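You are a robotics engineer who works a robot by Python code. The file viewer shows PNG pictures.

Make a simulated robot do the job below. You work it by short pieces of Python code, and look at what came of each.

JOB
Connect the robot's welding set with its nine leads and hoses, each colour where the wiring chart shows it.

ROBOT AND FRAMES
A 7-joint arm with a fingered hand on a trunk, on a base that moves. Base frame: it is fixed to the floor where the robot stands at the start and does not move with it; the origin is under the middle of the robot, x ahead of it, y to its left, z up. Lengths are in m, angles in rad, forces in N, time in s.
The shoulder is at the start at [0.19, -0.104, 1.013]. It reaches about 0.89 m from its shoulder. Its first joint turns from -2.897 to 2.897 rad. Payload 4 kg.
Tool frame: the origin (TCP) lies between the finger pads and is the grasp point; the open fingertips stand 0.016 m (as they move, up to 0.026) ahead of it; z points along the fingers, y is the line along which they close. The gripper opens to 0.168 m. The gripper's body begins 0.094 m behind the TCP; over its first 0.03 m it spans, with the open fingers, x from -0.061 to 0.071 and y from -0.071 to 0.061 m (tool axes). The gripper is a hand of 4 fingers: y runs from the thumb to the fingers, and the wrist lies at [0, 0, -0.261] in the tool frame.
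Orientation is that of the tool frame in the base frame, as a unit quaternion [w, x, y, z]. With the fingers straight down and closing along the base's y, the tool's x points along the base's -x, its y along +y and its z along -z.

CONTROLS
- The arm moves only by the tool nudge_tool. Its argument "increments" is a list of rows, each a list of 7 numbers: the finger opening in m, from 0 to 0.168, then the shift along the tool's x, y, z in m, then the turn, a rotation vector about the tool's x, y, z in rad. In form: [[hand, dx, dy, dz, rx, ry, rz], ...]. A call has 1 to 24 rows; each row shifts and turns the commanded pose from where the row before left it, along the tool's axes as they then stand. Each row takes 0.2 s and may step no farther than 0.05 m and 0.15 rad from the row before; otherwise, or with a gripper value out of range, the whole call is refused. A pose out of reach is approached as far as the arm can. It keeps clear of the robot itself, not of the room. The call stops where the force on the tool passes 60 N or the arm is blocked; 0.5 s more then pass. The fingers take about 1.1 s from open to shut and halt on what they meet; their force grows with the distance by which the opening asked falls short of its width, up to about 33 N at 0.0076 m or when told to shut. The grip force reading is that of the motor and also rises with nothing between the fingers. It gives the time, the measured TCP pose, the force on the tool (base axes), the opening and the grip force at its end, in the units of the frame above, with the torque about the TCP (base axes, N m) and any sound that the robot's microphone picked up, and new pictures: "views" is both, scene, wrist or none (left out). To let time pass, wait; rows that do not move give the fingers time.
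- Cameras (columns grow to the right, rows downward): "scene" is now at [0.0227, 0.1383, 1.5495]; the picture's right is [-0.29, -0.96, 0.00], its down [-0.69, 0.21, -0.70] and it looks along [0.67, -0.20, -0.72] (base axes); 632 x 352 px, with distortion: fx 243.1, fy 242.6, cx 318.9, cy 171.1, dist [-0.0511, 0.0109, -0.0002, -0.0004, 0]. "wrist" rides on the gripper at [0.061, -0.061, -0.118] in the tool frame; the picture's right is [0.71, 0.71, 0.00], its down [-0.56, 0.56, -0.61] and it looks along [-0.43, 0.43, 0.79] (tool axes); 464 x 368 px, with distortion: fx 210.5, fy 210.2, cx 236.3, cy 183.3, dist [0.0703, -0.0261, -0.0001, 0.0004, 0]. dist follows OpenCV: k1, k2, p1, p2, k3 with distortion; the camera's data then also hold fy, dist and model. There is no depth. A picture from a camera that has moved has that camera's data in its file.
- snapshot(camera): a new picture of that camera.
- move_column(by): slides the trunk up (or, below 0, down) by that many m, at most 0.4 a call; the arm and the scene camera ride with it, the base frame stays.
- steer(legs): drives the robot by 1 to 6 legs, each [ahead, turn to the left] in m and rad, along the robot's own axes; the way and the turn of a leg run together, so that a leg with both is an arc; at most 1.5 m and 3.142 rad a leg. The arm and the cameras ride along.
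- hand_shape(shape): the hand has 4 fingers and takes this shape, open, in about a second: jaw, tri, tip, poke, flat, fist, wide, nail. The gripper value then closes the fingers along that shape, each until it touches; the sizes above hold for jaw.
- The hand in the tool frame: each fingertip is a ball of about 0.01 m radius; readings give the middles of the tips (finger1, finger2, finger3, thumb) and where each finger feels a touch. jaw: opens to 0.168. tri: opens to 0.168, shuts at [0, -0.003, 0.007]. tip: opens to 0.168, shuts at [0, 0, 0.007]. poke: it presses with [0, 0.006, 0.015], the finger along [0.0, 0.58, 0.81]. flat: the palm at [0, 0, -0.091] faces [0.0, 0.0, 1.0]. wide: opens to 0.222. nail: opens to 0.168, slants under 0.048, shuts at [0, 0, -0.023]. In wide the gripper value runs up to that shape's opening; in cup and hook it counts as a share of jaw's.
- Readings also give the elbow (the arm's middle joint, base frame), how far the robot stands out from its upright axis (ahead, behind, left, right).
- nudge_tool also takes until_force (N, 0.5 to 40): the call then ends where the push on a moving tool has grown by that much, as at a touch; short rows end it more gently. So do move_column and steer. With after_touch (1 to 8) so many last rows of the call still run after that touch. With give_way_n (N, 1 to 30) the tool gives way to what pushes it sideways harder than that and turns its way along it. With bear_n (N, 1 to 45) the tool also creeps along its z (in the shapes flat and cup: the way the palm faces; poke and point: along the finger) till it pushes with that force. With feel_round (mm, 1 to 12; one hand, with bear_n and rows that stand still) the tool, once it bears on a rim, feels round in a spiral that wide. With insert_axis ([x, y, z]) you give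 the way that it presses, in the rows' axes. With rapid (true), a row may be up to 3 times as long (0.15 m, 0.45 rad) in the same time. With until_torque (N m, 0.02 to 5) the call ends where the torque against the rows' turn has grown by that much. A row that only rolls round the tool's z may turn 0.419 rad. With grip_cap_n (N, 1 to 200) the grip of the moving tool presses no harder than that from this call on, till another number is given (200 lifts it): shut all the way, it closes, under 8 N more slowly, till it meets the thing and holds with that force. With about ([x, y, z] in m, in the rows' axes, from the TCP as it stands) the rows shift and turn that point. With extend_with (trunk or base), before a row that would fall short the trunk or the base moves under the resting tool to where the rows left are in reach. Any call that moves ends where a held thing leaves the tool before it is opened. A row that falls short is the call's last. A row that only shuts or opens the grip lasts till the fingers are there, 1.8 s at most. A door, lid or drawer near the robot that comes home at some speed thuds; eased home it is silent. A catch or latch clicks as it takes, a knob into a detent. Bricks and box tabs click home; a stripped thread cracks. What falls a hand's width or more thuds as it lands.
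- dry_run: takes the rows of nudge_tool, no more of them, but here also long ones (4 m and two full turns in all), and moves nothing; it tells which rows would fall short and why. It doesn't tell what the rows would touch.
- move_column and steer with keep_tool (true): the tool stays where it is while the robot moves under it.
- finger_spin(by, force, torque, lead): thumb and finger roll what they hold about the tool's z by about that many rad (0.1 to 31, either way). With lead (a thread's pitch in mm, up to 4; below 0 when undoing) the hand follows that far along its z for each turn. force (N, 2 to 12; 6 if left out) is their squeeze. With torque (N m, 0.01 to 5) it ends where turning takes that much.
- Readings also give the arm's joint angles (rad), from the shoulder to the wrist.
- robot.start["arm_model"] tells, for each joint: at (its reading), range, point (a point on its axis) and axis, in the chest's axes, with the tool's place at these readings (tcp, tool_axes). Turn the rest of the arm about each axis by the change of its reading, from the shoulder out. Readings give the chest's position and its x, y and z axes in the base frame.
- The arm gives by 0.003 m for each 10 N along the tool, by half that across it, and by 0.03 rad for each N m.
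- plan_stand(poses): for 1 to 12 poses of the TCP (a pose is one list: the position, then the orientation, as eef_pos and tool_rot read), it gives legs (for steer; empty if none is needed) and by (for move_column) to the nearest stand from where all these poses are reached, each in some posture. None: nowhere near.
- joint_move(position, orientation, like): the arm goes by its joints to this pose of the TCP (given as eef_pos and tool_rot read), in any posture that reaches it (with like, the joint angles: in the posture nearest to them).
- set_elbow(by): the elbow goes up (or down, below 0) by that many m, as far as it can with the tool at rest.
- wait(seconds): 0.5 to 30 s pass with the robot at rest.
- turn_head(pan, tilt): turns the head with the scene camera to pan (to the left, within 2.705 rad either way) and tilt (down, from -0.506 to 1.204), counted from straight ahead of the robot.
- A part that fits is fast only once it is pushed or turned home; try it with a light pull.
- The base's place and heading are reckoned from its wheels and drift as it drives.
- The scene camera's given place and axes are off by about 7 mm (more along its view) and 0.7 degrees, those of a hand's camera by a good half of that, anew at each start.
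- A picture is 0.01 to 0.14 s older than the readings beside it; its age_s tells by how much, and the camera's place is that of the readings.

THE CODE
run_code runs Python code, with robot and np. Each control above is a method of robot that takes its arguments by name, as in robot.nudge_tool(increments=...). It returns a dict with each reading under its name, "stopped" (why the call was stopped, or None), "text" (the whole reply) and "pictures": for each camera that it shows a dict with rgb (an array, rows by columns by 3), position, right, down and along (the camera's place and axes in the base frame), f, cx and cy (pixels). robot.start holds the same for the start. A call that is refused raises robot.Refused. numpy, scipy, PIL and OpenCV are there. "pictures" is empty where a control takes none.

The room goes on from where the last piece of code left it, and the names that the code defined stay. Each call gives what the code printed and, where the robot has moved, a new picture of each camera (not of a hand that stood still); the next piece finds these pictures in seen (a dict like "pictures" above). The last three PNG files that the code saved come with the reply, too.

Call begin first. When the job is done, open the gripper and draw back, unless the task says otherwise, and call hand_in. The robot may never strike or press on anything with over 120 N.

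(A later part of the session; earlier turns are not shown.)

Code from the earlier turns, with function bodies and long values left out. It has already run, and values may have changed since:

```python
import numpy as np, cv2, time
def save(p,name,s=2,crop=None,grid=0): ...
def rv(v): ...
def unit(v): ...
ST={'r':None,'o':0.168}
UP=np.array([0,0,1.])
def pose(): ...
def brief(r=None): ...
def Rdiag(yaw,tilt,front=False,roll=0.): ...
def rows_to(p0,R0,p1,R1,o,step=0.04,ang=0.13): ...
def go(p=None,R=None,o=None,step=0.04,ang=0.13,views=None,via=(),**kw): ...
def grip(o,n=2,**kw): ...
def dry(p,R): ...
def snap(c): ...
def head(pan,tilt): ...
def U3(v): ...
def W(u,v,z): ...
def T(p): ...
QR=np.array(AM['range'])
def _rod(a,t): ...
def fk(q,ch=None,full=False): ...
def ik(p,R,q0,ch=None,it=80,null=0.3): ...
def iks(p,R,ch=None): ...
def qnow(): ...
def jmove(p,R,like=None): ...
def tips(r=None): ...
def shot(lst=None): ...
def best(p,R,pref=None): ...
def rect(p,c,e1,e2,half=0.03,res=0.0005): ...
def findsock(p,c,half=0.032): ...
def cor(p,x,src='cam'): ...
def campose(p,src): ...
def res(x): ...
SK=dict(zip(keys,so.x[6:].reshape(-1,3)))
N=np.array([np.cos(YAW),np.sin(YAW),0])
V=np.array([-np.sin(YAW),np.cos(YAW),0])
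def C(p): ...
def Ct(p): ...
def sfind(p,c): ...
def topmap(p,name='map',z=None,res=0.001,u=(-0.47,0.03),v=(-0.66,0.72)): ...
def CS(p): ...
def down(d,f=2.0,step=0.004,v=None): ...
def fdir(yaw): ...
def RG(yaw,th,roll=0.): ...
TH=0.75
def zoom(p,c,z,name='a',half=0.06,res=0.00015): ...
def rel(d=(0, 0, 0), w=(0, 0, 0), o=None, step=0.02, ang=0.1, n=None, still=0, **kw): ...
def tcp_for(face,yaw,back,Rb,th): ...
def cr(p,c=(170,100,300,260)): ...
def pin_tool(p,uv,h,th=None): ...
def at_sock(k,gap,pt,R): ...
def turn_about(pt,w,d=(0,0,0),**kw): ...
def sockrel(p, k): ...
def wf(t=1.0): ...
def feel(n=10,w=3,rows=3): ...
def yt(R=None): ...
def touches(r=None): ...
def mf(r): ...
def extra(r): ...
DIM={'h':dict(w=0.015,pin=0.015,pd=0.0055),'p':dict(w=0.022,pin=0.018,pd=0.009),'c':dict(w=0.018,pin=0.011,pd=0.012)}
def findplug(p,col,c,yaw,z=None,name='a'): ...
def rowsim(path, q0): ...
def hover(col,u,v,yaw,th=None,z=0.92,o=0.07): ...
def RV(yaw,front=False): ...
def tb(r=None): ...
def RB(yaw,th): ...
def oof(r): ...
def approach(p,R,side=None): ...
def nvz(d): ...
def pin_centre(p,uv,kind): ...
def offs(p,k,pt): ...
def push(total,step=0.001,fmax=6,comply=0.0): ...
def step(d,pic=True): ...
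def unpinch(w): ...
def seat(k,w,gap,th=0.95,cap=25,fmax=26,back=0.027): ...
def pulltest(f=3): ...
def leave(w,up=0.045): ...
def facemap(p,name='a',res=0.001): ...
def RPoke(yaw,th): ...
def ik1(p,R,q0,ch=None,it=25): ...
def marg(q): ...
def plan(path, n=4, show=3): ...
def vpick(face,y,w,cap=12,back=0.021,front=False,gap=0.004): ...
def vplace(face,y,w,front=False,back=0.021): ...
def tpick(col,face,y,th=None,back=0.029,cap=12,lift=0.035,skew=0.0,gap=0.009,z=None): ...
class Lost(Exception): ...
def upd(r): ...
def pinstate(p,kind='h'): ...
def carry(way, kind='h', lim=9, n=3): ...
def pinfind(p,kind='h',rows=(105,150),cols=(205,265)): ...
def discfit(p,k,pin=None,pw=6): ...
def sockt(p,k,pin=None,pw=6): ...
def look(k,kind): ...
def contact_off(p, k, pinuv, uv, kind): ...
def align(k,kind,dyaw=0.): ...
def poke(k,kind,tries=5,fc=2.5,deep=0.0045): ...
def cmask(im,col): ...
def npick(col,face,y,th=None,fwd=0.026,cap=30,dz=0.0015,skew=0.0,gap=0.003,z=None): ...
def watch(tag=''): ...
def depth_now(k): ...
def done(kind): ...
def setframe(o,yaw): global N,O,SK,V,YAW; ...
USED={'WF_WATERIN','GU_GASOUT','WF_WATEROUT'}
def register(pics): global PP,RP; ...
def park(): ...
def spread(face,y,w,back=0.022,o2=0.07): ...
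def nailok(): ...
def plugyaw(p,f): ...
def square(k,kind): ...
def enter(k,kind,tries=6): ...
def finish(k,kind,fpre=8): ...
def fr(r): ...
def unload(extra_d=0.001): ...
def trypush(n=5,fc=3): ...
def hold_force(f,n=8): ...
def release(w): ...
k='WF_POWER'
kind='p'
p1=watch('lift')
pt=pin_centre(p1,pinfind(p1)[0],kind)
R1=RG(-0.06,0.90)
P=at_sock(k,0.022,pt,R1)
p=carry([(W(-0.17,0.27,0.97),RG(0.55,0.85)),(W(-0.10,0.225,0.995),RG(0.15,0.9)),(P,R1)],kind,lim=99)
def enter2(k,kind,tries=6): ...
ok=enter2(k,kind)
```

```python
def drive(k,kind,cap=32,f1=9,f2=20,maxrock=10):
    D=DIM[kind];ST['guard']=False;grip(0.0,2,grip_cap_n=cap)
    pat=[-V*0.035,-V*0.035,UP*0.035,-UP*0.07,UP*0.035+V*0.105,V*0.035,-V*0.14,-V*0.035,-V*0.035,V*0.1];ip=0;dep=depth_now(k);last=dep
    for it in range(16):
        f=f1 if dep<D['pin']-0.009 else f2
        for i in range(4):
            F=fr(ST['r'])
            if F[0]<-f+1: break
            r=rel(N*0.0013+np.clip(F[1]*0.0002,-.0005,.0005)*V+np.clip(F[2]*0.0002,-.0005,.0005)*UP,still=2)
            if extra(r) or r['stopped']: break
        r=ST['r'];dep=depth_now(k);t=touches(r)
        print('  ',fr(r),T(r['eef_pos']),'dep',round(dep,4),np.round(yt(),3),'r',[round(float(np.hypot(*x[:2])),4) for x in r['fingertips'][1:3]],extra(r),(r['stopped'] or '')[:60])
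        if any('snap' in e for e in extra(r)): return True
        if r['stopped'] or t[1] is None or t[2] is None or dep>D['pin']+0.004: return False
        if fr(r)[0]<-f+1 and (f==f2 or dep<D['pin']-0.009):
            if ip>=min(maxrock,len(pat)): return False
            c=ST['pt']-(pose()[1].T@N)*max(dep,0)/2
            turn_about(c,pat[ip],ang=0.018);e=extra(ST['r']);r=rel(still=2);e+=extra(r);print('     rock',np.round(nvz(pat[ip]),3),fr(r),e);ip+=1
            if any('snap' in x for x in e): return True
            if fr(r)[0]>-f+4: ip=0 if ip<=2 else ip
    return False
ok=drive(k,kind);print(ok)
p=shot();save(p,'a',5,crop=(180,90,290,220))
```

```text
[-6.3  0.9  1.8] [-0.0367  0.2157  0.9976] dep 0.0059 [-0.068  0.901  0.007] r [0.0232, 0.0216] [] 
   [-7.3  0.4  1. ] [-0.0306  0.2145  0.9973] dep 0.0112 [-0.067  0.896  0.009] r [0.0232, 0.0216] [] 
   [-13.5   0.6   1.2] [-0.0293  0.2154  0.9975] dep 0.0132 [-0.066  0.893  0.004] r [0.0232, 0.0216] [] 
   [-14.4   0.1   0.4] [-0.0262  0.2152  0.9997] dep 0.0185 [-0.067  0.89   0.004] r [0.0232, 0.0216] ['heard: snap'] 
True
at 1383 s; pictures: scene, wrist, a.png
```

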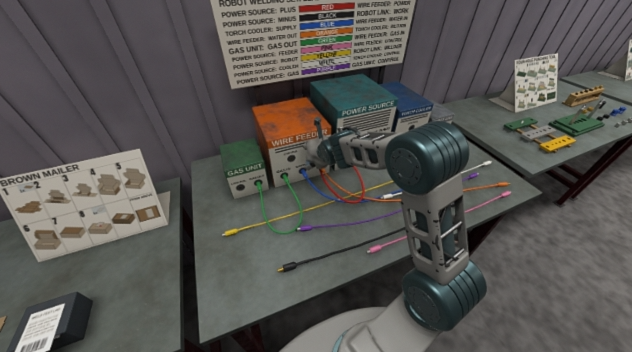

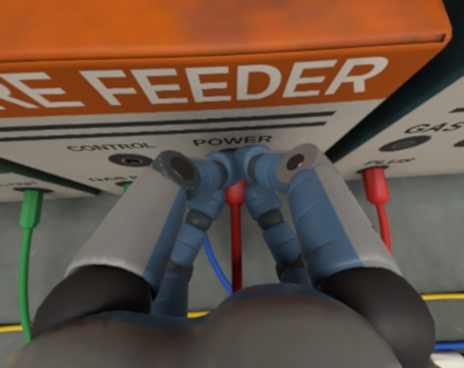

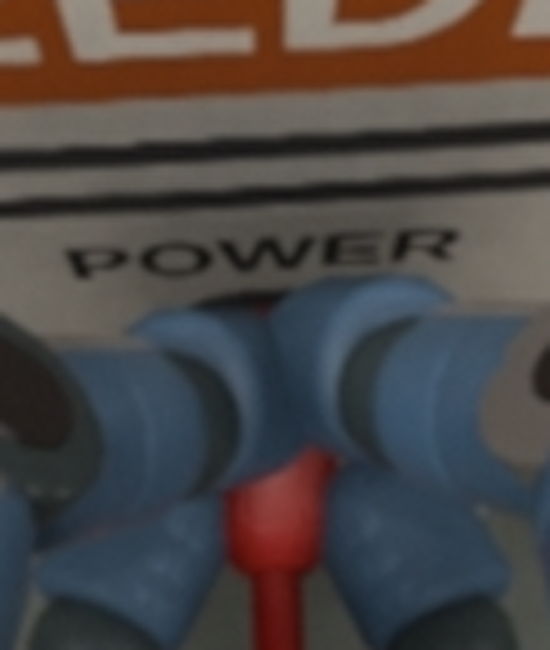

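```python
def done2(k,kind):
    ST['guard']=False;pulltest(3.5);p=release(DIM[kind]['w']);ST['guard']=True;USED.add(k)
    save(cr(p,(130,60,340,260)),'a',2)
    return park()
s=done2(k,kind)
```

```text
pull [-0.0266  0.2152  0.9997] [-3.3 -0.5 -1.4] []
   pull [-0.0242  0.2151  0.9992] [ 0.6 -1.6 -2.2] []
   pull [-0.0243  0.2151  0.9992] [ 1.8 -1.7 -2.8] []
   pull [-0.0244  0.2151  0.9991] [ 3.4 -2.6 -1.3] []
   pull [-0.0245  0.2151  0.9989] [ 5.9 -1.5 -1.5] []
  rel [-3.   1.5  0.7]
  rel [-0.4 -0.5  0.6]
  rel [-0.4 -0.2  1.3]
  rel [0.6 0.2 0.1]
  T [-0.0534  0.2151  1.0438] F [-0.1184 -0.1897  0.3   ] o 0.0525 gf 0.0 r [0.0351, 0.0361, 0.0355, 0.0358] touch [None, None, None, None] []
at 1402 s; pictures: scene, wrist, a.png, map.png
```

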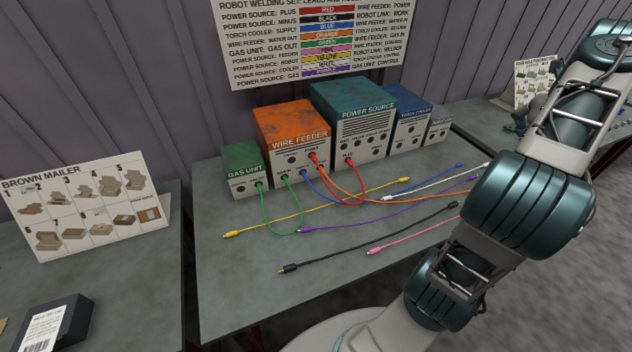

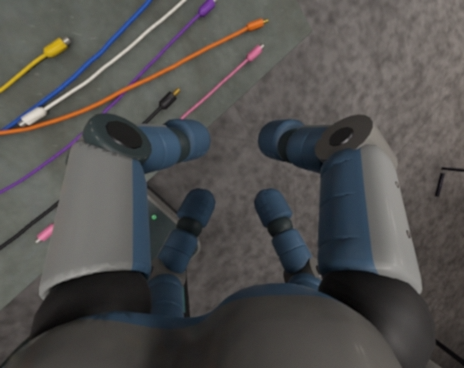

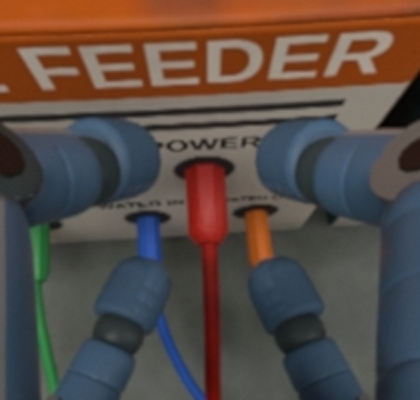

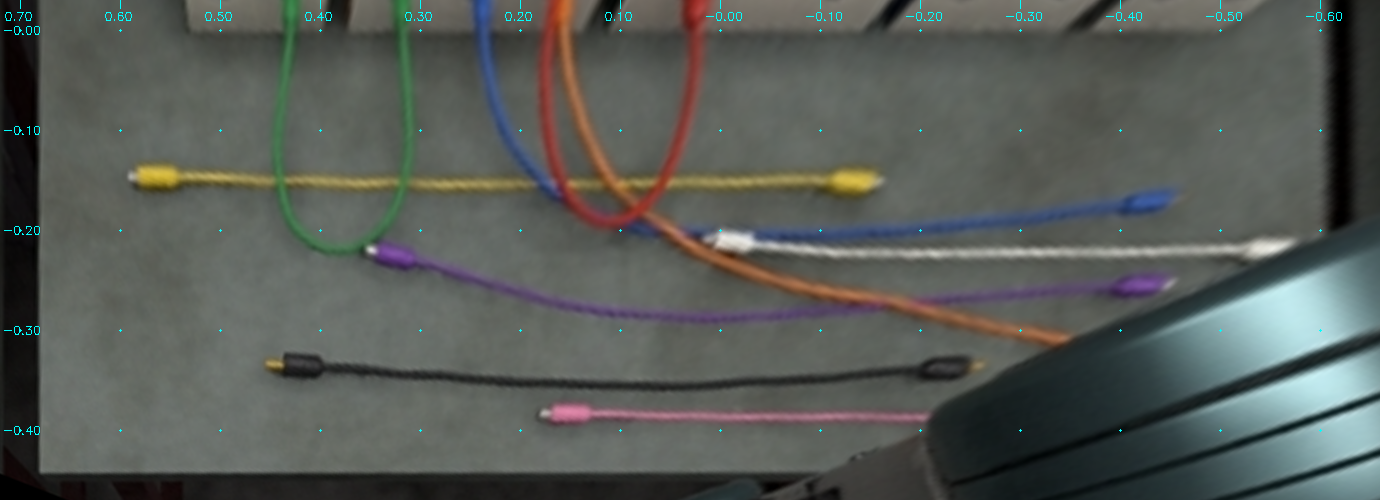

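```python
y=1.3;face=W(-0.222,0.345,0.859);k='GU_CONTROL';kind='c'
g=face-fdir(y)*0.023+UP*0.02
path=[(g+UP*0.12,RG(y,TH)),(g,RG(y,TH)),(W(-0.22,0.42,0.92),RG(1.0,0.8)),(W(-0.14,0.49,0.93),RG(0.4,0.85)),(SK[k]-N*0.06+UP*0.02,RG(0,0.9)),(SK[k]-N*0.025+UP*0.015,RG(0,1.0))]
o=plan(path)
r=jmove(*path[0],o[0][1]);print(qnow())
fy=hover('purple',-0.226,0.328,y);print(T(fy[0]),fy[1])
```

```text
plan 0.11 [ 1.4  -1.15  0.31  1.98 -0.95  0.57  1.45] [ 1.4  -2.22  1.05  1.15  0.66  0.1   2.8 ]
  plan 0.09 [ 1.2  -0.89  0.21  2.13 -0.95  0.58  1.38] [ 1.2  -2.06  0.94  1.38  0.69  0.02  2.89]
  plan 0.01 [ 1.   -0.61  0.12  2.25 -0.97  0.61  1.3 ] [ 1.   -1.89  0.84  1.58  0.71 -0.04  2.98]
[ 1.414 -1.166  0.314  1.965 -0.948  0.579  1.461]
plug [-0.2213  0.3448  0.859 ] yaw 1.329 len 0.0427 w 0.0178
[-0.2213  0.3448  0.859 ] 1.3294876009811147
at 1405 s; pictures: scene, wrist, a.png
```

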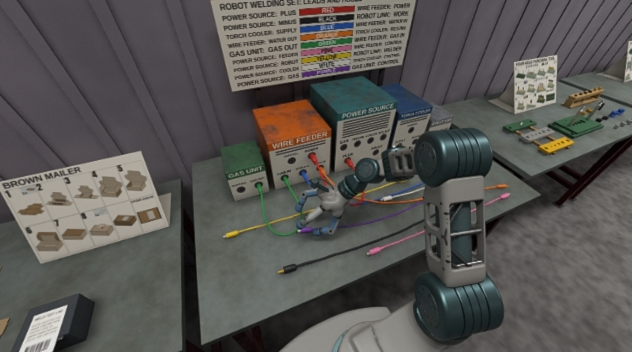

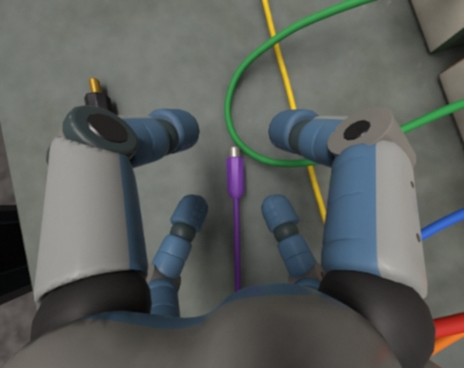

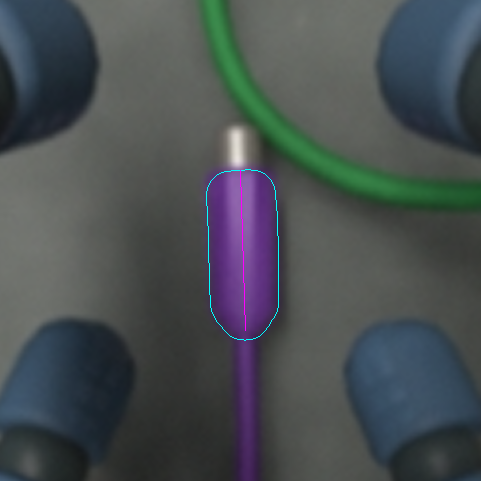

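```python
face,y=fy
p=npick('purple',face,y,fwd=0.025,cap=22,dz=0.0005)
grip(0.0,2,grip_cap_n=17);tb()
p0=shot()
rel(UP*0.012-fdir(y)*0.003,step=0.004,still=3);tb()
p1=shot()
save(np.hstack([cr(x,(180,110,290,230)) for x in (p0,p1)]),'a',5)
```

```text
plug [-0.2222  0.3448  0.859 ] yaw 1.325 len 0.0428 w 0.0178
  T [-0.2271  0.3198  0.8785] F [-0.3646 -0.6686  0.7   ] o 0.0349 gf 0.0 r [0.0266, 0.0252, 0.0261, 0.0266] touch [None, [-0.0064, 0.0267, 0.0167], None, None] [] stopped in row 8: the force on the tool changed by as much a
  T [-0.2271  0.3198  0.8784] F [-0.0792  0.118   0.19  ] o 0.0089 gf 22.1 r [0.0093, 0.0199, 0.0212, 0.0061] touch [None, [-0.004, 0.0162, 0.0046], [-0.016, 0.0041, 0.005], None] [] 
  T [-0.2271  0.3198  0.8784] F [ 0.1371 -0.1435  0.28  ] o 0.0088 gf 17.5 r [0.0093, 0.0199, 0.0212, 0.0061] touch [None, [-0.0038, 0.0162, 0.005], [-0.0171, 0.0044, 0.0047], None] [] 
  T [-0.2265  0.3176  0.8917] F [ 0.09   0.102 -0.37 ] o 0.0088 gf 16.7 r [0.0093, 0.0199, 0.0212, 0.0066] touch [None, [-0.0047, 0.0159, 0.0057], [-0.0169, 0.0039, 0.0066], None] []
at 1418 s; pictures: scene, wrist, a.png
```

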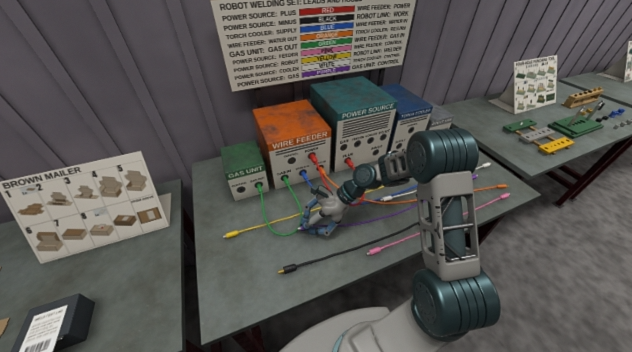

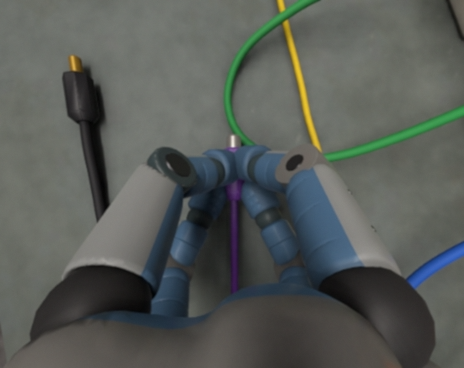

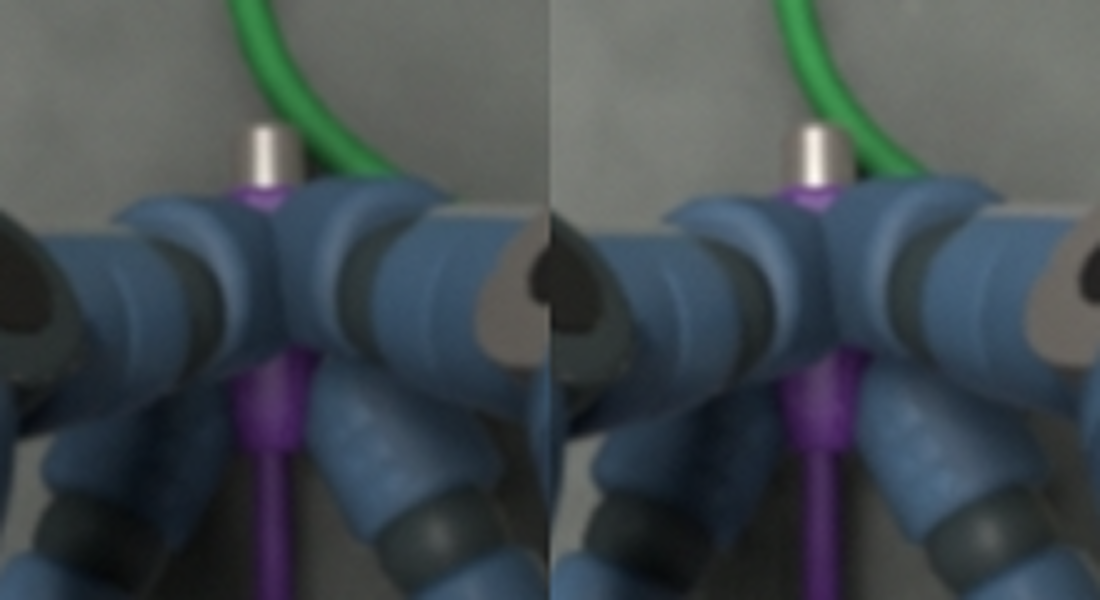

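```python
_pinfind_gold=globals().get('_pinfind_gold',pinfind)
def chroma(im,col):
    f=im.astype(np.float32);R_,G_,B_=f[...,0],f[...,1],f[...,2];s=f.sum(2)+30
    c={'purple':(R_+B_-2*G_)/s,'pink':(R_-G_)/s,'yellow':(R_+G_-2*B_)/s,'white':R_/255,'black':-f.mean(2)/255+0*s}[col]
    return c
def up4(a): return cv2.resize(a,None,fx=4,fy=4,interpolation=cv2.INTER_CUBIC)
def setpin(p,col,uv,slope,box):
    x0,y0,x1,y1=box;ST['pin']=dict(col=col,uv=np.array(uv,float),slope=slope,box=box,t=up4(chroma(p['rgb'],col)[y0:y1,x0:x1]))
def pinfind(p,kind='h',*a,**kw):
    if kind!='c': return _pinfind_gold(p,kind,*a,**kw)
    P=ST['pin'];x0,y0,x1,y1=P['box'];m=10
    S=cv2.matchTemplate(up4(chroma(p['rgb'],P['col'])[y0-m:y1+m,x0-m:x1+m]),P['t'],cv2.TM_CCOEFF_NORMED)
    _,sc,_,(i,j)=cv2.minMaxLoc(S);P['score']=sc
    if sc<0.5 or not(0<i<S.shape[1]-1 and 0<j<S.shape[0]-1): return None
    di=0.5*(S[j,i-1]-S[j,i+1])/(S[j,i-1]-2*S[j,i]+S[j,i+1]);dj=0.5*(S[j-1,i]-S[j+1,i])/(S[j-1,i]-2*S[j,i]+S[j+1,i])
    return P['uv']+np.array([i+di,j+dj])/4-m,P['slope']
save(p1,'a',10,crop=(205,125,265,215),grid=5)
uv0=np.array([180+(817-550)/5-0.5,110+122/5-0.5]);print(uv0)
setpin(p1,'purple',uv0,0.02,(224,144,243,153))
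print(pinfind(p0,'c'),pinfind(p1,'c'))
ST['h']=-0.0175
pt=pin_centre(p1,uv0,kind);print(pt)
R1=RG(0,0.84);P=at_sock(k,0.022,pt,R1);print(T(P))
p=carry([(W(-0.228,0.325,0.92),RG(y,TH)),(W(-0.22,0.41,0.925),RG(1.1,TH)),(W(-0.16,0.48,0.925),RG(0.6,0.8)),(W(-0.10,0.50,0.925),RG(0.2,0.82)),(P,R1)],kind,lim=6)
save(p,'b',4,crop=(160,60,310,230))
```

```text
[232.9 133.9]
(array([232.914 , 133.8921]), 0.02) (array([232.8965, 133.8961]), 0.02)
[ 0.01   -0.0111  0.0378]
[-0.0598  0.4968  0.9194]
   at [-0.2296  0.3259  0.9196] 1.33 pin [232.7 134. ] r [0.0199, 0.0212] [ 0.1 -0.5 -0.3] q7 1.237
   at [-0.219   0.4102  0.9263] 1.1 pin [232.9 134. ] r [0.0199, 0.0207] [0.1 0.  0.2] q7 1.571
   at [-0.1899  0.4456  0.9243] 0.83 pin [232.9 134. ] r [0.0199, 0.0207] [ 0.2 -0.2 -0.3] q7 1.941
   at [-0.1603  0.48    0.9257] 0.61 pin [232.8 134.1] r [0.0199, 0.0207] [-0.2 -0.4 -0.2] q7 2.381
   at [-0.1305  0.4885  0.9251] 0.4 pin [232.8 134.2] r [0.0199, 0.0207] [ 0.  -0.1  0.1] q7 2.684
   at [-0.1003  0.5005  0.9237] 0.2 pin [232.7 134.2] r [0.0199, 0.0207] [ 0.1 -0.1 -0.4] q7 2.915
   at [-0.0594  0.4962  0.9194] 0.01 pin [232.8 134.3] r [0.0199, 0.0207] [-0.1 -0.1 -0.2] q7 3.016
at 1431 s; pictures: scene, wrist, a.png, b.png
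```

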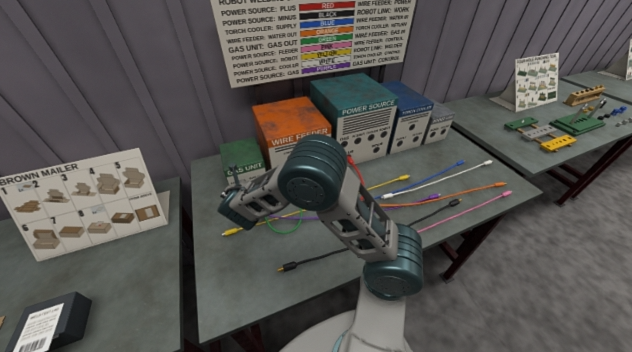

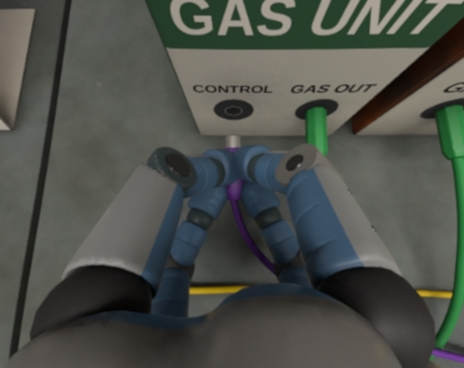

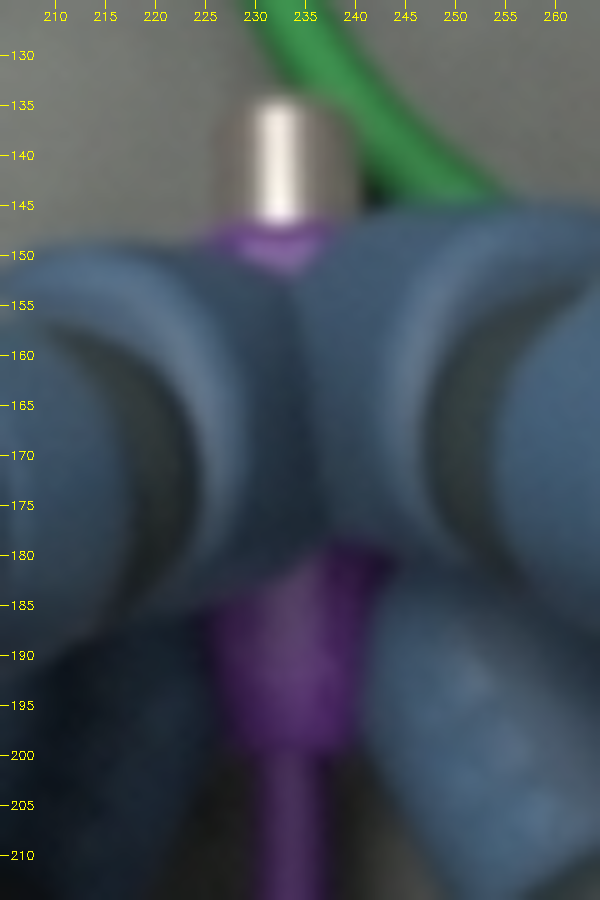

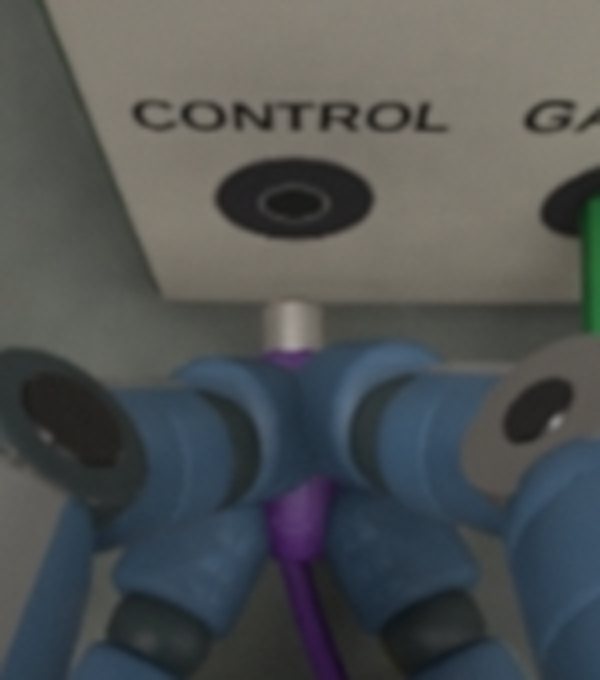

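```python
print(qnow(),ST['r']['elbow'],ST['r']["joints allow a turn about the tool's z of"])
o=plan([pose(),(SK[k]-N*0.03+UP*0.014,RG(0,0.9))],show=8)
print(QR)
```

```text
Traceback (most recent call last):
  File "code135", line 1, in <module>
    print(qnow(),ST['r']['elbow'],ST['r']["joints allow a turn about the tool's z of"])
                                  ~~~~~~~^^^^^^^^^^^^^^^^^^^^^^^^^^^^^^^^^^^^^^^^^^^^^
KeyError: "joints allow a turn about the tool's z of"
at 1431 s; pictures: none, as the robot has not moved
```

```python
print(qnow(),ST['r']['elbow'])
o=plan([pose(),(SK[k]-N*0.03+UP*0.014,RG(0,0.9))],show=8)
print(QR)
```

```text
[ 0.709 -1.625  0.555  1.906  0.627  0.07   3.016] [0.5421, 0.3316, 1.2842]
  plan 0.66 [-1.6   1.63  0.56  1.85 -0.03 -0.1   2.32] [-1.6   1.62  0.65  1.75 -0.02 -0.15  2.34]
  plan 0.56 [-1.4   1.43  0.47  2.01 -0.03 -0.17  2.32] [-1.4   1.42  0.56  1.92 -0.02 -0.23  2.34]
  plan 0.41 [-1.2   1.2   0.38  2.15 -0.01 -0.23  2.35] [-1.2   1.19  0.47  2.07  0.01 -0.3   2.36]
  plan 0.28 [-1.    0.94  0.31  2.28  0.04 -0.28  2.4 ] [-1.    0.93  0.4   2.2   0.06 -0.35  2.42]
  plan 0.18 [-0.8   0.63  0.25  2.38  0.12 -0.31  2.5 ] [-0.8   0.63  0.34  2.3   0.14 -0.39  2.52]
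  plan 0.14 [ 1.2  -2.06  0.79  1.46  0.61  0.21  2.86] [ 1.2  -2.04  0.88  1.35  0.63  0.17  2.83]
  plan 0.14 [ 1.4  -2.22  0.9   1.25  0.59  0.28  2.78] [ 1.4  -2.2   1.    1.11  0.61  0.25  2.75]
  plan 0.12 [-0.6   0.29  0.21  2.45  0.24 -0.32  2.64] [-0.6   0.29  0.31  2.37  0.26 -0.4   2.65]
[[-2.8623  2.8623]
 [-2.3562  2.3562]
 [-1.4661  2.0595]
 [ 0.0349  2.5656]
 [-1.4661  1.4661]
 [-2.0071  2.0071]
 [-3.002   3.002 ]]
at 1431 s; pictures: none, as the robot has not moved
```

```python
r=upd(robot.set_elbow(by=-0.05));print(qnow(),r['elbow'],T(r['eef_pos']),r['stopped'],extra(r))
print(pinfind(shot(),'c'))
if qnow()[6]<2.98:
    ok=enter2(k,kind);print(ok,T(pose()[0]),yt(),qnow())
```

```text
[ 1.237 -2.091  0.81   1.41   0.607  0.237  2.845] [0.5115, 0.3084, 1.2321] [-0.0592  0.4966  0.9197] None []
(array([232.814 , 134.2031]), 0.02)
 far [ 0.0221 -0.0003 -0.0007] 295 [232.8 134.2]
 near [0.0054 0.0002 0.0005] 280 [232.9 134.3] [-0.1701 -0.2049 -0.31  ]
  [0.0018 0.0003 0.0013] yaw -0.024
  try 0 moved 0.003 F [-4.8 -0.5  0.4] depth -0.0011 off [-0.39  4.02] pin-hole [-0.5  -0.15] 281
  try 1 moved 0.005 F [-2.9 -0.1  0.2] depth 0.0018 off [ 0.71 -5.49] pin-hole [ 0.75 -5.01] 237
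  try 2 moved 0.003 F [-3.8 -0.8  1.3] depth 0.002 off [-0.09 -3.9 ] pin-hole [-0.25 -4.24] 258
  try 3 moved 0.003 F [-3.6 -1.1  1.6] depth 0.0018 off [ 0.   -2.44] pin-hole [-0.11 -3.53] 271
  try 4 moved 0.003 F [-2.7 -0.6  3.5] depth 0.001 off [-0.76  0.07] pin-hole [-1.06 -2.25] 282
  try 5 moved 0.002 F [-3.8 -0.5  1.6] depth -0.0004 off [-0.15  3.07] pin-hole [-0.22 -0.66] 311
False [-0.0373  0.4959  0.9189] (np.float64(0.005691044426193444), np.float64(0.8372574332926449), np.float64(-0.003333405060749722)) [ 1.185 -2.009  0.838  1.368  0.59   0.239  2.822]
at 1463 s; pictures: scene, wrist, a.png
```

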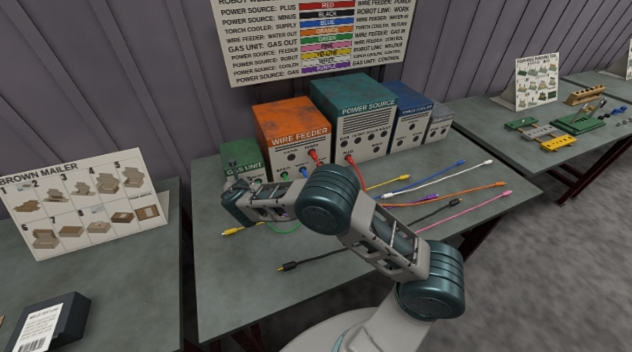

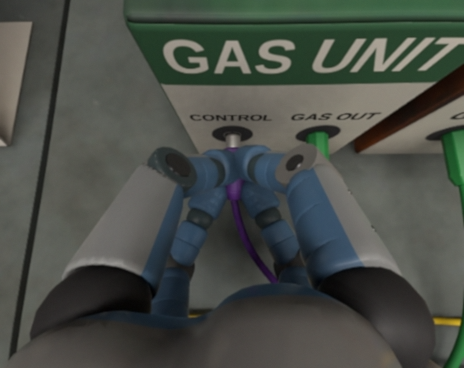

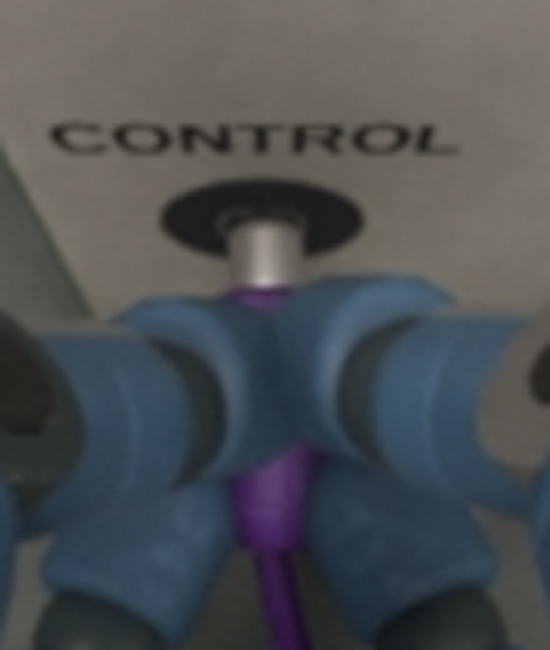

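```python
def poke(k,kind,tries=6,fc=2.5,deep=0.0045,dlim=0.0013):
    d0=None
    for t in range(tries):
        moved=0
        for i in range(9):
            r=rel(N*0.001,n=1,still=2);moved+=0.001;F=mf(r)-ST['F0']
            if F[0]<-fc or moved>deep+0.0025: break
        p,f,pt,d,uv,n=look(k,kind)
        e=contact_off(p,k,f[0],uv,kind);depth=-(p['Rt']@(sockt(p,k,f[0])[0]-ST['pt']))@N
        print('  try',t,'moved',round(moved,4),T(r['eef_pos']),'F',np.round(F,1),'depth',round(depth,4),'off',np.round(nvz(e)[1:]*1000,2),'pin-hole',np.round(f[0]-uv,2),n)
        if (F[0]>=-fc and depth>0.001) or depth>0.003 or (d0 is not None and depth>d0+0.002 and depth>dlim): return True
        if F[0]>=-fc: continue
        d0=depth if d0 is None else min(d0,depth)
        if kind=='c' and depth>dlim: return True
        rel(-N*0.003,still=1)
        dz=np.clip(e[2],-0.002,0.002);dv=np.clip(e@V,-0.002,0.002)
        if abs(dz)<0.0005 and abs(dv)<0.0004: dz=(-0.0009,0.0009)[t%2]*(1+t//2*0.5)
        rel(V*dv+UP*dz,still=2)
    return False
rel(-N*0.002,still=1);rel(UP*0.001,still=2)
ok=poke(k,kind,3);print(ok)
save(shot(),'a',5,crop=(180,90,290,220))
```

```text
try 0 moved 0.003 [-0.0375  0.4965  0.9184] F [-2.9 -0.6  0.4] depth -0.0011 off [1.04 4.24] pin-hole [ 1.34 -0.04] 275
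  T [-0.0371  0.4959  0.9213] F [ 0.0947 -0.5915 -0.5   ] o 0.0087 gf 16.8 r [0.0093, 0.0199, 0.0207, 0.0061] touch [None, [-0.0052, 0.0161, 0.0062], [-0.0168, 0.0041, 0.0071], None] [] stopped in row 3: the held thing left the tool; the commande
Traceback (most recent call last):
  File "code138", line 21, in <module>
    ok=poke(k,kind,3);print(ok)
  File "code138", line 6, in poke
    r=rel(N*0.001,n=1,still=2);moved+=0.001;F=mf(r)-ST['F0']
  File "code21", line 11, in rel
    return upd(robot.nudge_tool(increments=rows,**kw))
  File "code74", line 5, in upd
    if r.get('stopped') and 'left the tool' in r['stopped'] and ST.get('guard',True): tb(r); raise Lost(r['stopped'])
                                                                                             ^^^^^^^^^^^^^^^^^^^^^^^^
Lost: stopped in row 3: the held thing left the tool; the commanded pose is now the measured one
at 1470 s; pictures: scene, wrist
```

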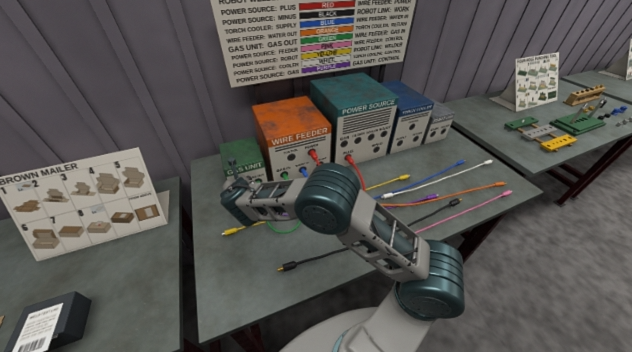

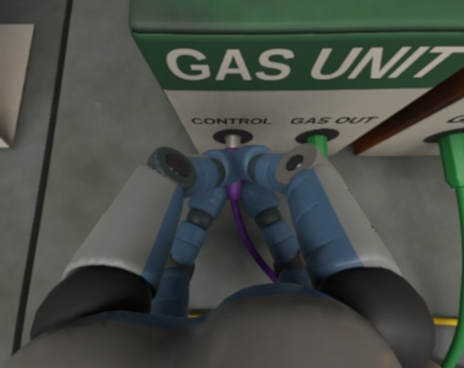

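```python
p=shot();print(pinfind(p,'c'),depth_now(k));save(p,'a',6,crop=(180,100,290,210))
r=rel(still=3);tb()
```

```text
(array([232.711 , 134.1914]), 0.02) -5.385834166684763e-07
  T [-0.0372  0.4959  0.9213] F [ 0.0465 -0.145  -0.61  ] o 0.0087 gf 17.2 r [0.0093, 0.0199, 0.0207, 0.0061] touch [None, [-0.005, 0.016, 0.0055], [-0.0168, 0.0055, 0.0066], None] []
at 1476 s; pictures: scene, wrist, a.png
```

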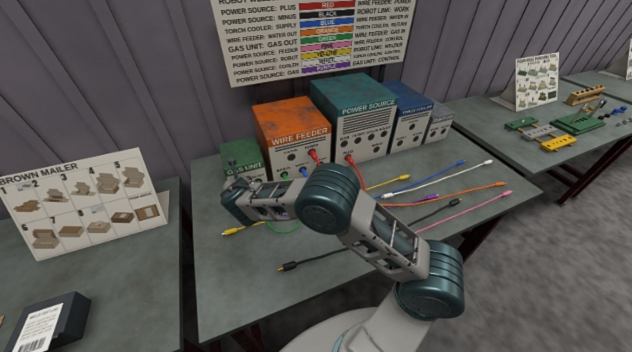

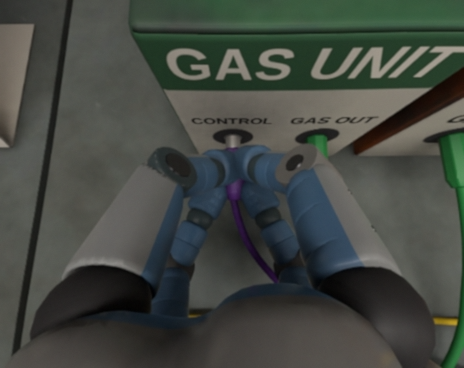

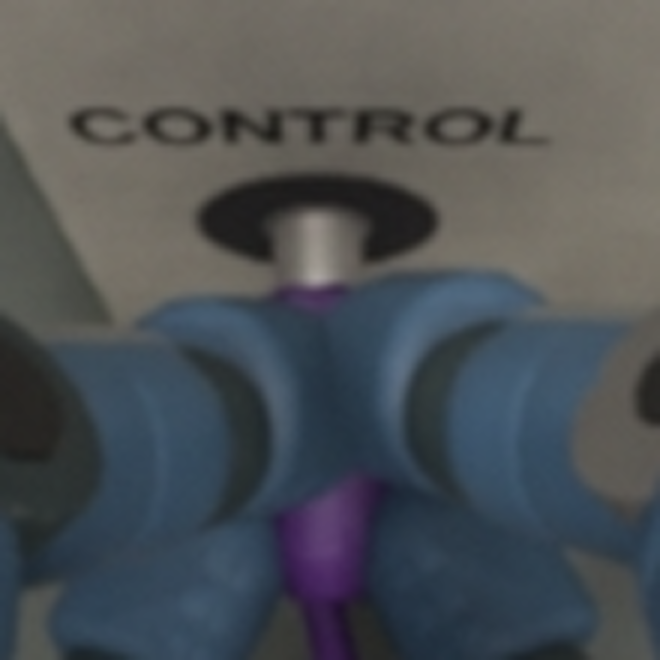

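```python
def drive(k,kind,cap=30,f1=8,f2=19,maxrock=10,dsw=None):
    D=DIM[kind];ST['guard']=False;grip(0.0,2,grip_cap_n=cap);dsw=dsw or {'p':0.009,'c':0.005,'h':0.008}[kind]
    pat=[-V*0.04,-V*0.04,-V*0.04,UP*0.035,-UP*0.07,UP*0.035+V*0.16,V*0.04,-V*0.12,-V*0.04,-V*0.04];ip=0;dep=depth_now(k)
    for it in range(16):
        f=f1 if dep<dsw else f2
        for i in range(4):
            F=fr(ST['r'])
            if F[0]<-f+1: break
            r=rel(N*0.0013+np.clip(F[1]*0.0002,-.0005,.0005)*V+np.clip(F[2]*0.0002,-.0005,.0005)*UP,still=2)
            if extra(r) or r['stopped']: break
        r=ST['r'];dep=depth_now(k);t=touches(r)
        print('  ',fr(r),T(r['eef_pos']),'dep',round(dep,4),np.round(yt(),3),'r',[round(float(np.hypot(*x[:2])),4) for x in r['fingertips'][1:3]],extra(r),(r['stopped'] or '')[:60])
        if any('snap' in e for e in extra(r)): return True
        if (r['stopped'] and 'left the tool' not in r['stopped']) or t[1] is None or t[2] is None or dep>D['pin']+0.004: return False
        if fr(r)[0]<-f+1 and (f==f2 or dep<dsw):
            if ip>=min(maxrock,len(pat)): return False
            if ip<3 and fr(r)[2]>2.5: ip=3
            c=ST['pt']-(pose()[1].T@N)*max(dep,0)/2
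            turn_about(c,pat[ip],ang=0.02);e=extra(ST['r']);r=rel(still=2);e+=extra(r);print('     rock',np.round(nvz(pat[ip]),3),fr(r),e);ip+=1
            if any('snap' in x for x in e): return True
            if fr(r)[0]>-f+4 and ip<=3: ip=1
    return False
ok=drive(k,kind,cap=26,maxrock=5);print(ok)
p=shot();save(p,'a',5,crop=(180,90,290,220))
```

```text
[ 0.7 -0.5  1. ] [-0.0371  0.4956  0.9214] dep -0.0001 [ 0.004  0.838 -0.004] r [0.0161, 0.0209] [] stopped in row 2: the held thing left the tool; the commande
   [ 0.1  0.5 -0.3] [-0.0373  0.4955  0.9215] dep -0.0001 [ 0.004  0.838 -0.004] r [0.0161, 0.0194] [] stopped in row 2: the held thing left the tool; the commande
   [ 0.3 -2.1  0.2] [-0.0365  0.4951  0.9213] dep -0.0001 [ 0.004  0.838 -0.004] r [0.016, 0.0194] [] stopped in row 2: the held thing left the tool; the commande
   [-5.4 -0.3  0.8] [-0.0341  0.4961  0.9215] dep 0.0031 [ 0.009  0.836 -0.006] r [0.0155, 0.0192] [] 
   [-7.2 -0.4  0.4] [-0.0331  0.496   0.9212] dep 0.004 [ 0.005  0.832 -0.004] r [0.0155, 0.0192] [] 
     rock [ 0.   -0.04 -0.  ] [-6.8 -0.1  1.4] []
   [-10.2  -1.5   2.8] [-0.0324  0.4953  0.9205] dep 0.0045 [0.004 0.87  0.001] r [0.0155, 0.0192] [] 
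     rock [0.    0.    0.035] [-10.1  -0.6   0.7] []
   [-10.1  -0.6   0.7] [-0.0322  0.4945  0.9211] dep 0.0045 [ 0.04   0.868 -0.006] r [0.0155, 0.0192] [] 
     rock [ 0.    0.   -0.07] [-8.3 -1.2  0.6] []
   [-8.3 -1.2  0.6] [-0.0327  0.4964  0.9218] dep 0.0047 [-0.021  0.873 -0.004] r [0.0155, 0.0194] [] 
False
at 1497 s; pictures: scene, wrist, a.png
```

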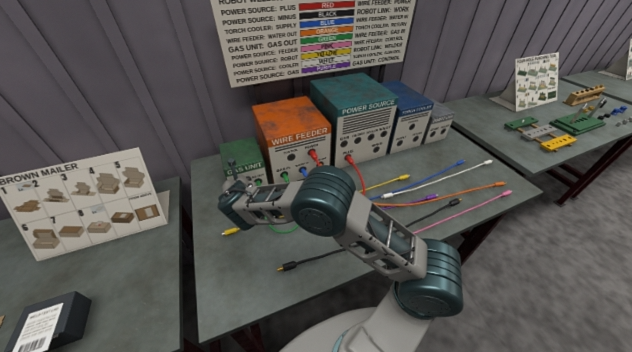

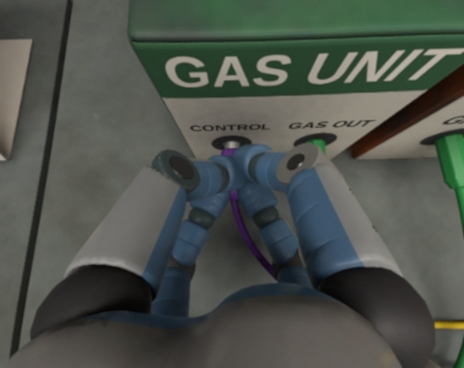

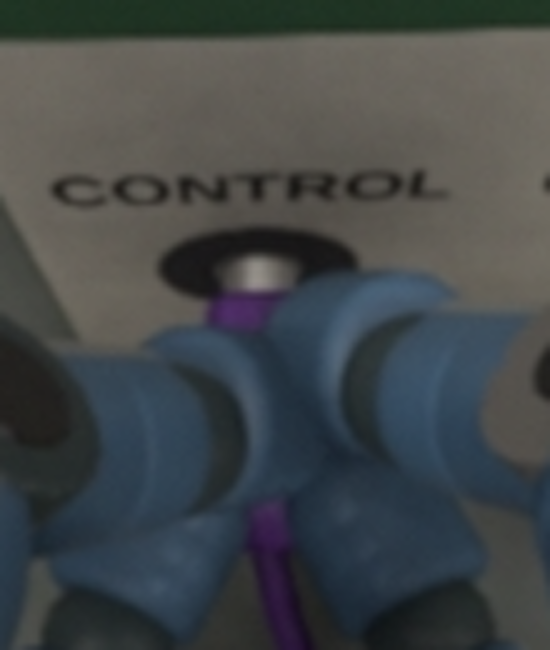

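```python
turn_about(ST['pt'],UP*0.025+V*0.015,ang=0.02);rel(still=2)
ok=drive(k,kind,cap=26,maxrock=2,dsw=0.003);print(ok)
p=shot();save(p,'a',5,crop=(180,90,290,220))
```

```text
[-15.9  -1.6   1.2] [-0.031   0.4965  0.9228] dep 0.0063 [-0.001  0.851 -0.005] r [0.0177, 0.0177] [] 
   [-13.1  -0.4   1.8] [-0.0278  0.4951  0.9236] dep 0.0095 [ 0.     0.852 -0.008] r [0.0159, 0.0177] ['heard: snap'] 
True
at 1505 s; pictures: scene, wrist, a.png
```

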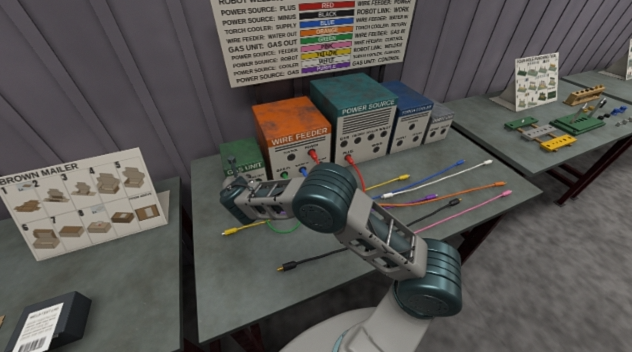

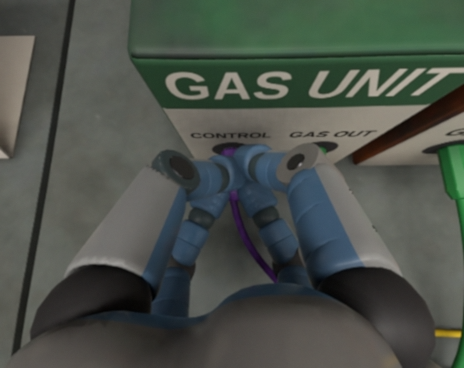

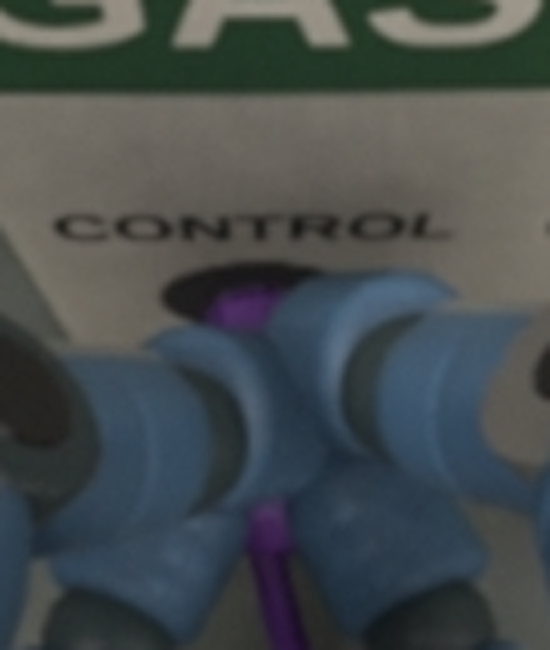

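```python
s=done2(k,kind)
```

```text
pull [-0.0281  0.495   0.9238] [-3.   0.5 -0.1] []
   pull [-0.0271  0.4956  0.9218] [4.3 0.5 1.6] []
  rel [-2.1 -0.2  5.8]
  rel [-0.8  0.5  1.8]
  rel [ 0.4 -0.6  0.1]
  rel [ 0.1 -0.2  0.1]
  T [-0.0541  0.4959  0.9674] F [ 0.631  -0.7628  0.2   ] o 0.0451 gf 0.2 r [0.0322, 0.0322, 0.0329, 0.0324] touch [None, None, None, None] []
at 1520 s; pictures: scene, wrist, a.png, map.png
```

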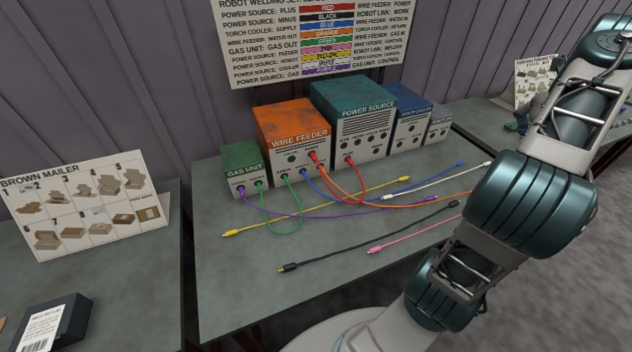

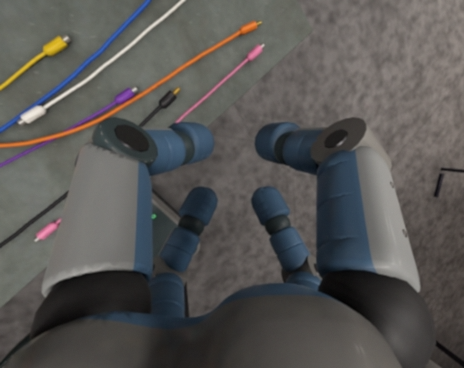

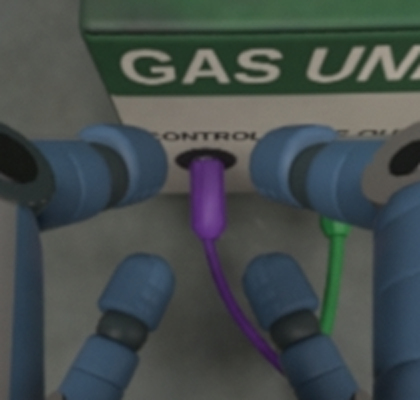

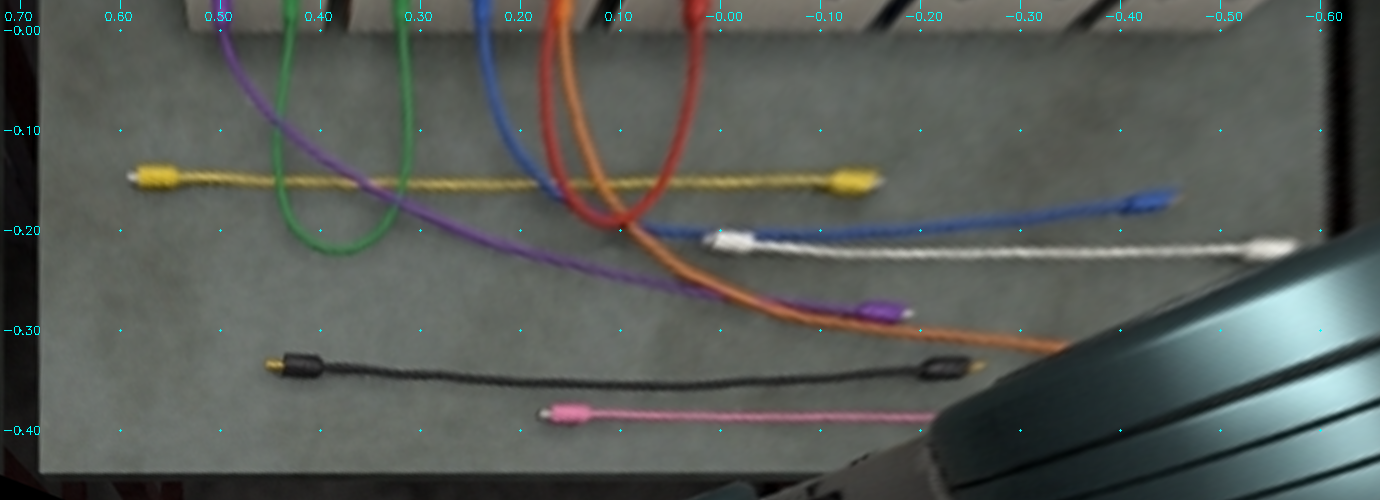

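```python
y=-1.65;face=W(-0.283,-0.183,0.859)
g=face-fdir(y)*0.021;g[2]=0.93
o=plan([(g+UP*0.08,RV(y)),(g-UP*0.06,RV(y))])
r=jmove(g+UP*0.08,RV(y),o[0][1]);go(g,o=0.07)
p=shot();fy=findplug(p,'purple',face-fdir(y)*0.02,y,z=0.859);print(T(fy[0]),fy[1]);save(p,'b',2)
```

```text
plan 0.65 [ 1.   -0.07  0.52  1.26  0.    1.36 -0.07] [ 1.   -0.07  0.69  1.49  0.    0.96 -0.07]
  plan 0.64 [ 0.8   0.21  0.53  1.24 -0.    1.37 -0.15] [ 0.8   0.21  0.7   1.48  0.    0.97 -0.15]
  plan 0.63 [ 1.2  -0.34  0.55  1.21  0.    1.38 -0.  ] [ 1.2  -0.34  0.71  1.45  0.    0.98 -0.  ]
plug [-0.2853 -0.1789  0.859 ] yaw -1.669 len 0.0457 w 0.0172
[-0.2853 -0.1789  0.859 ] -1.668586011109955
at 1524 s; pictures: scene, wrist, a.png, b.png
```

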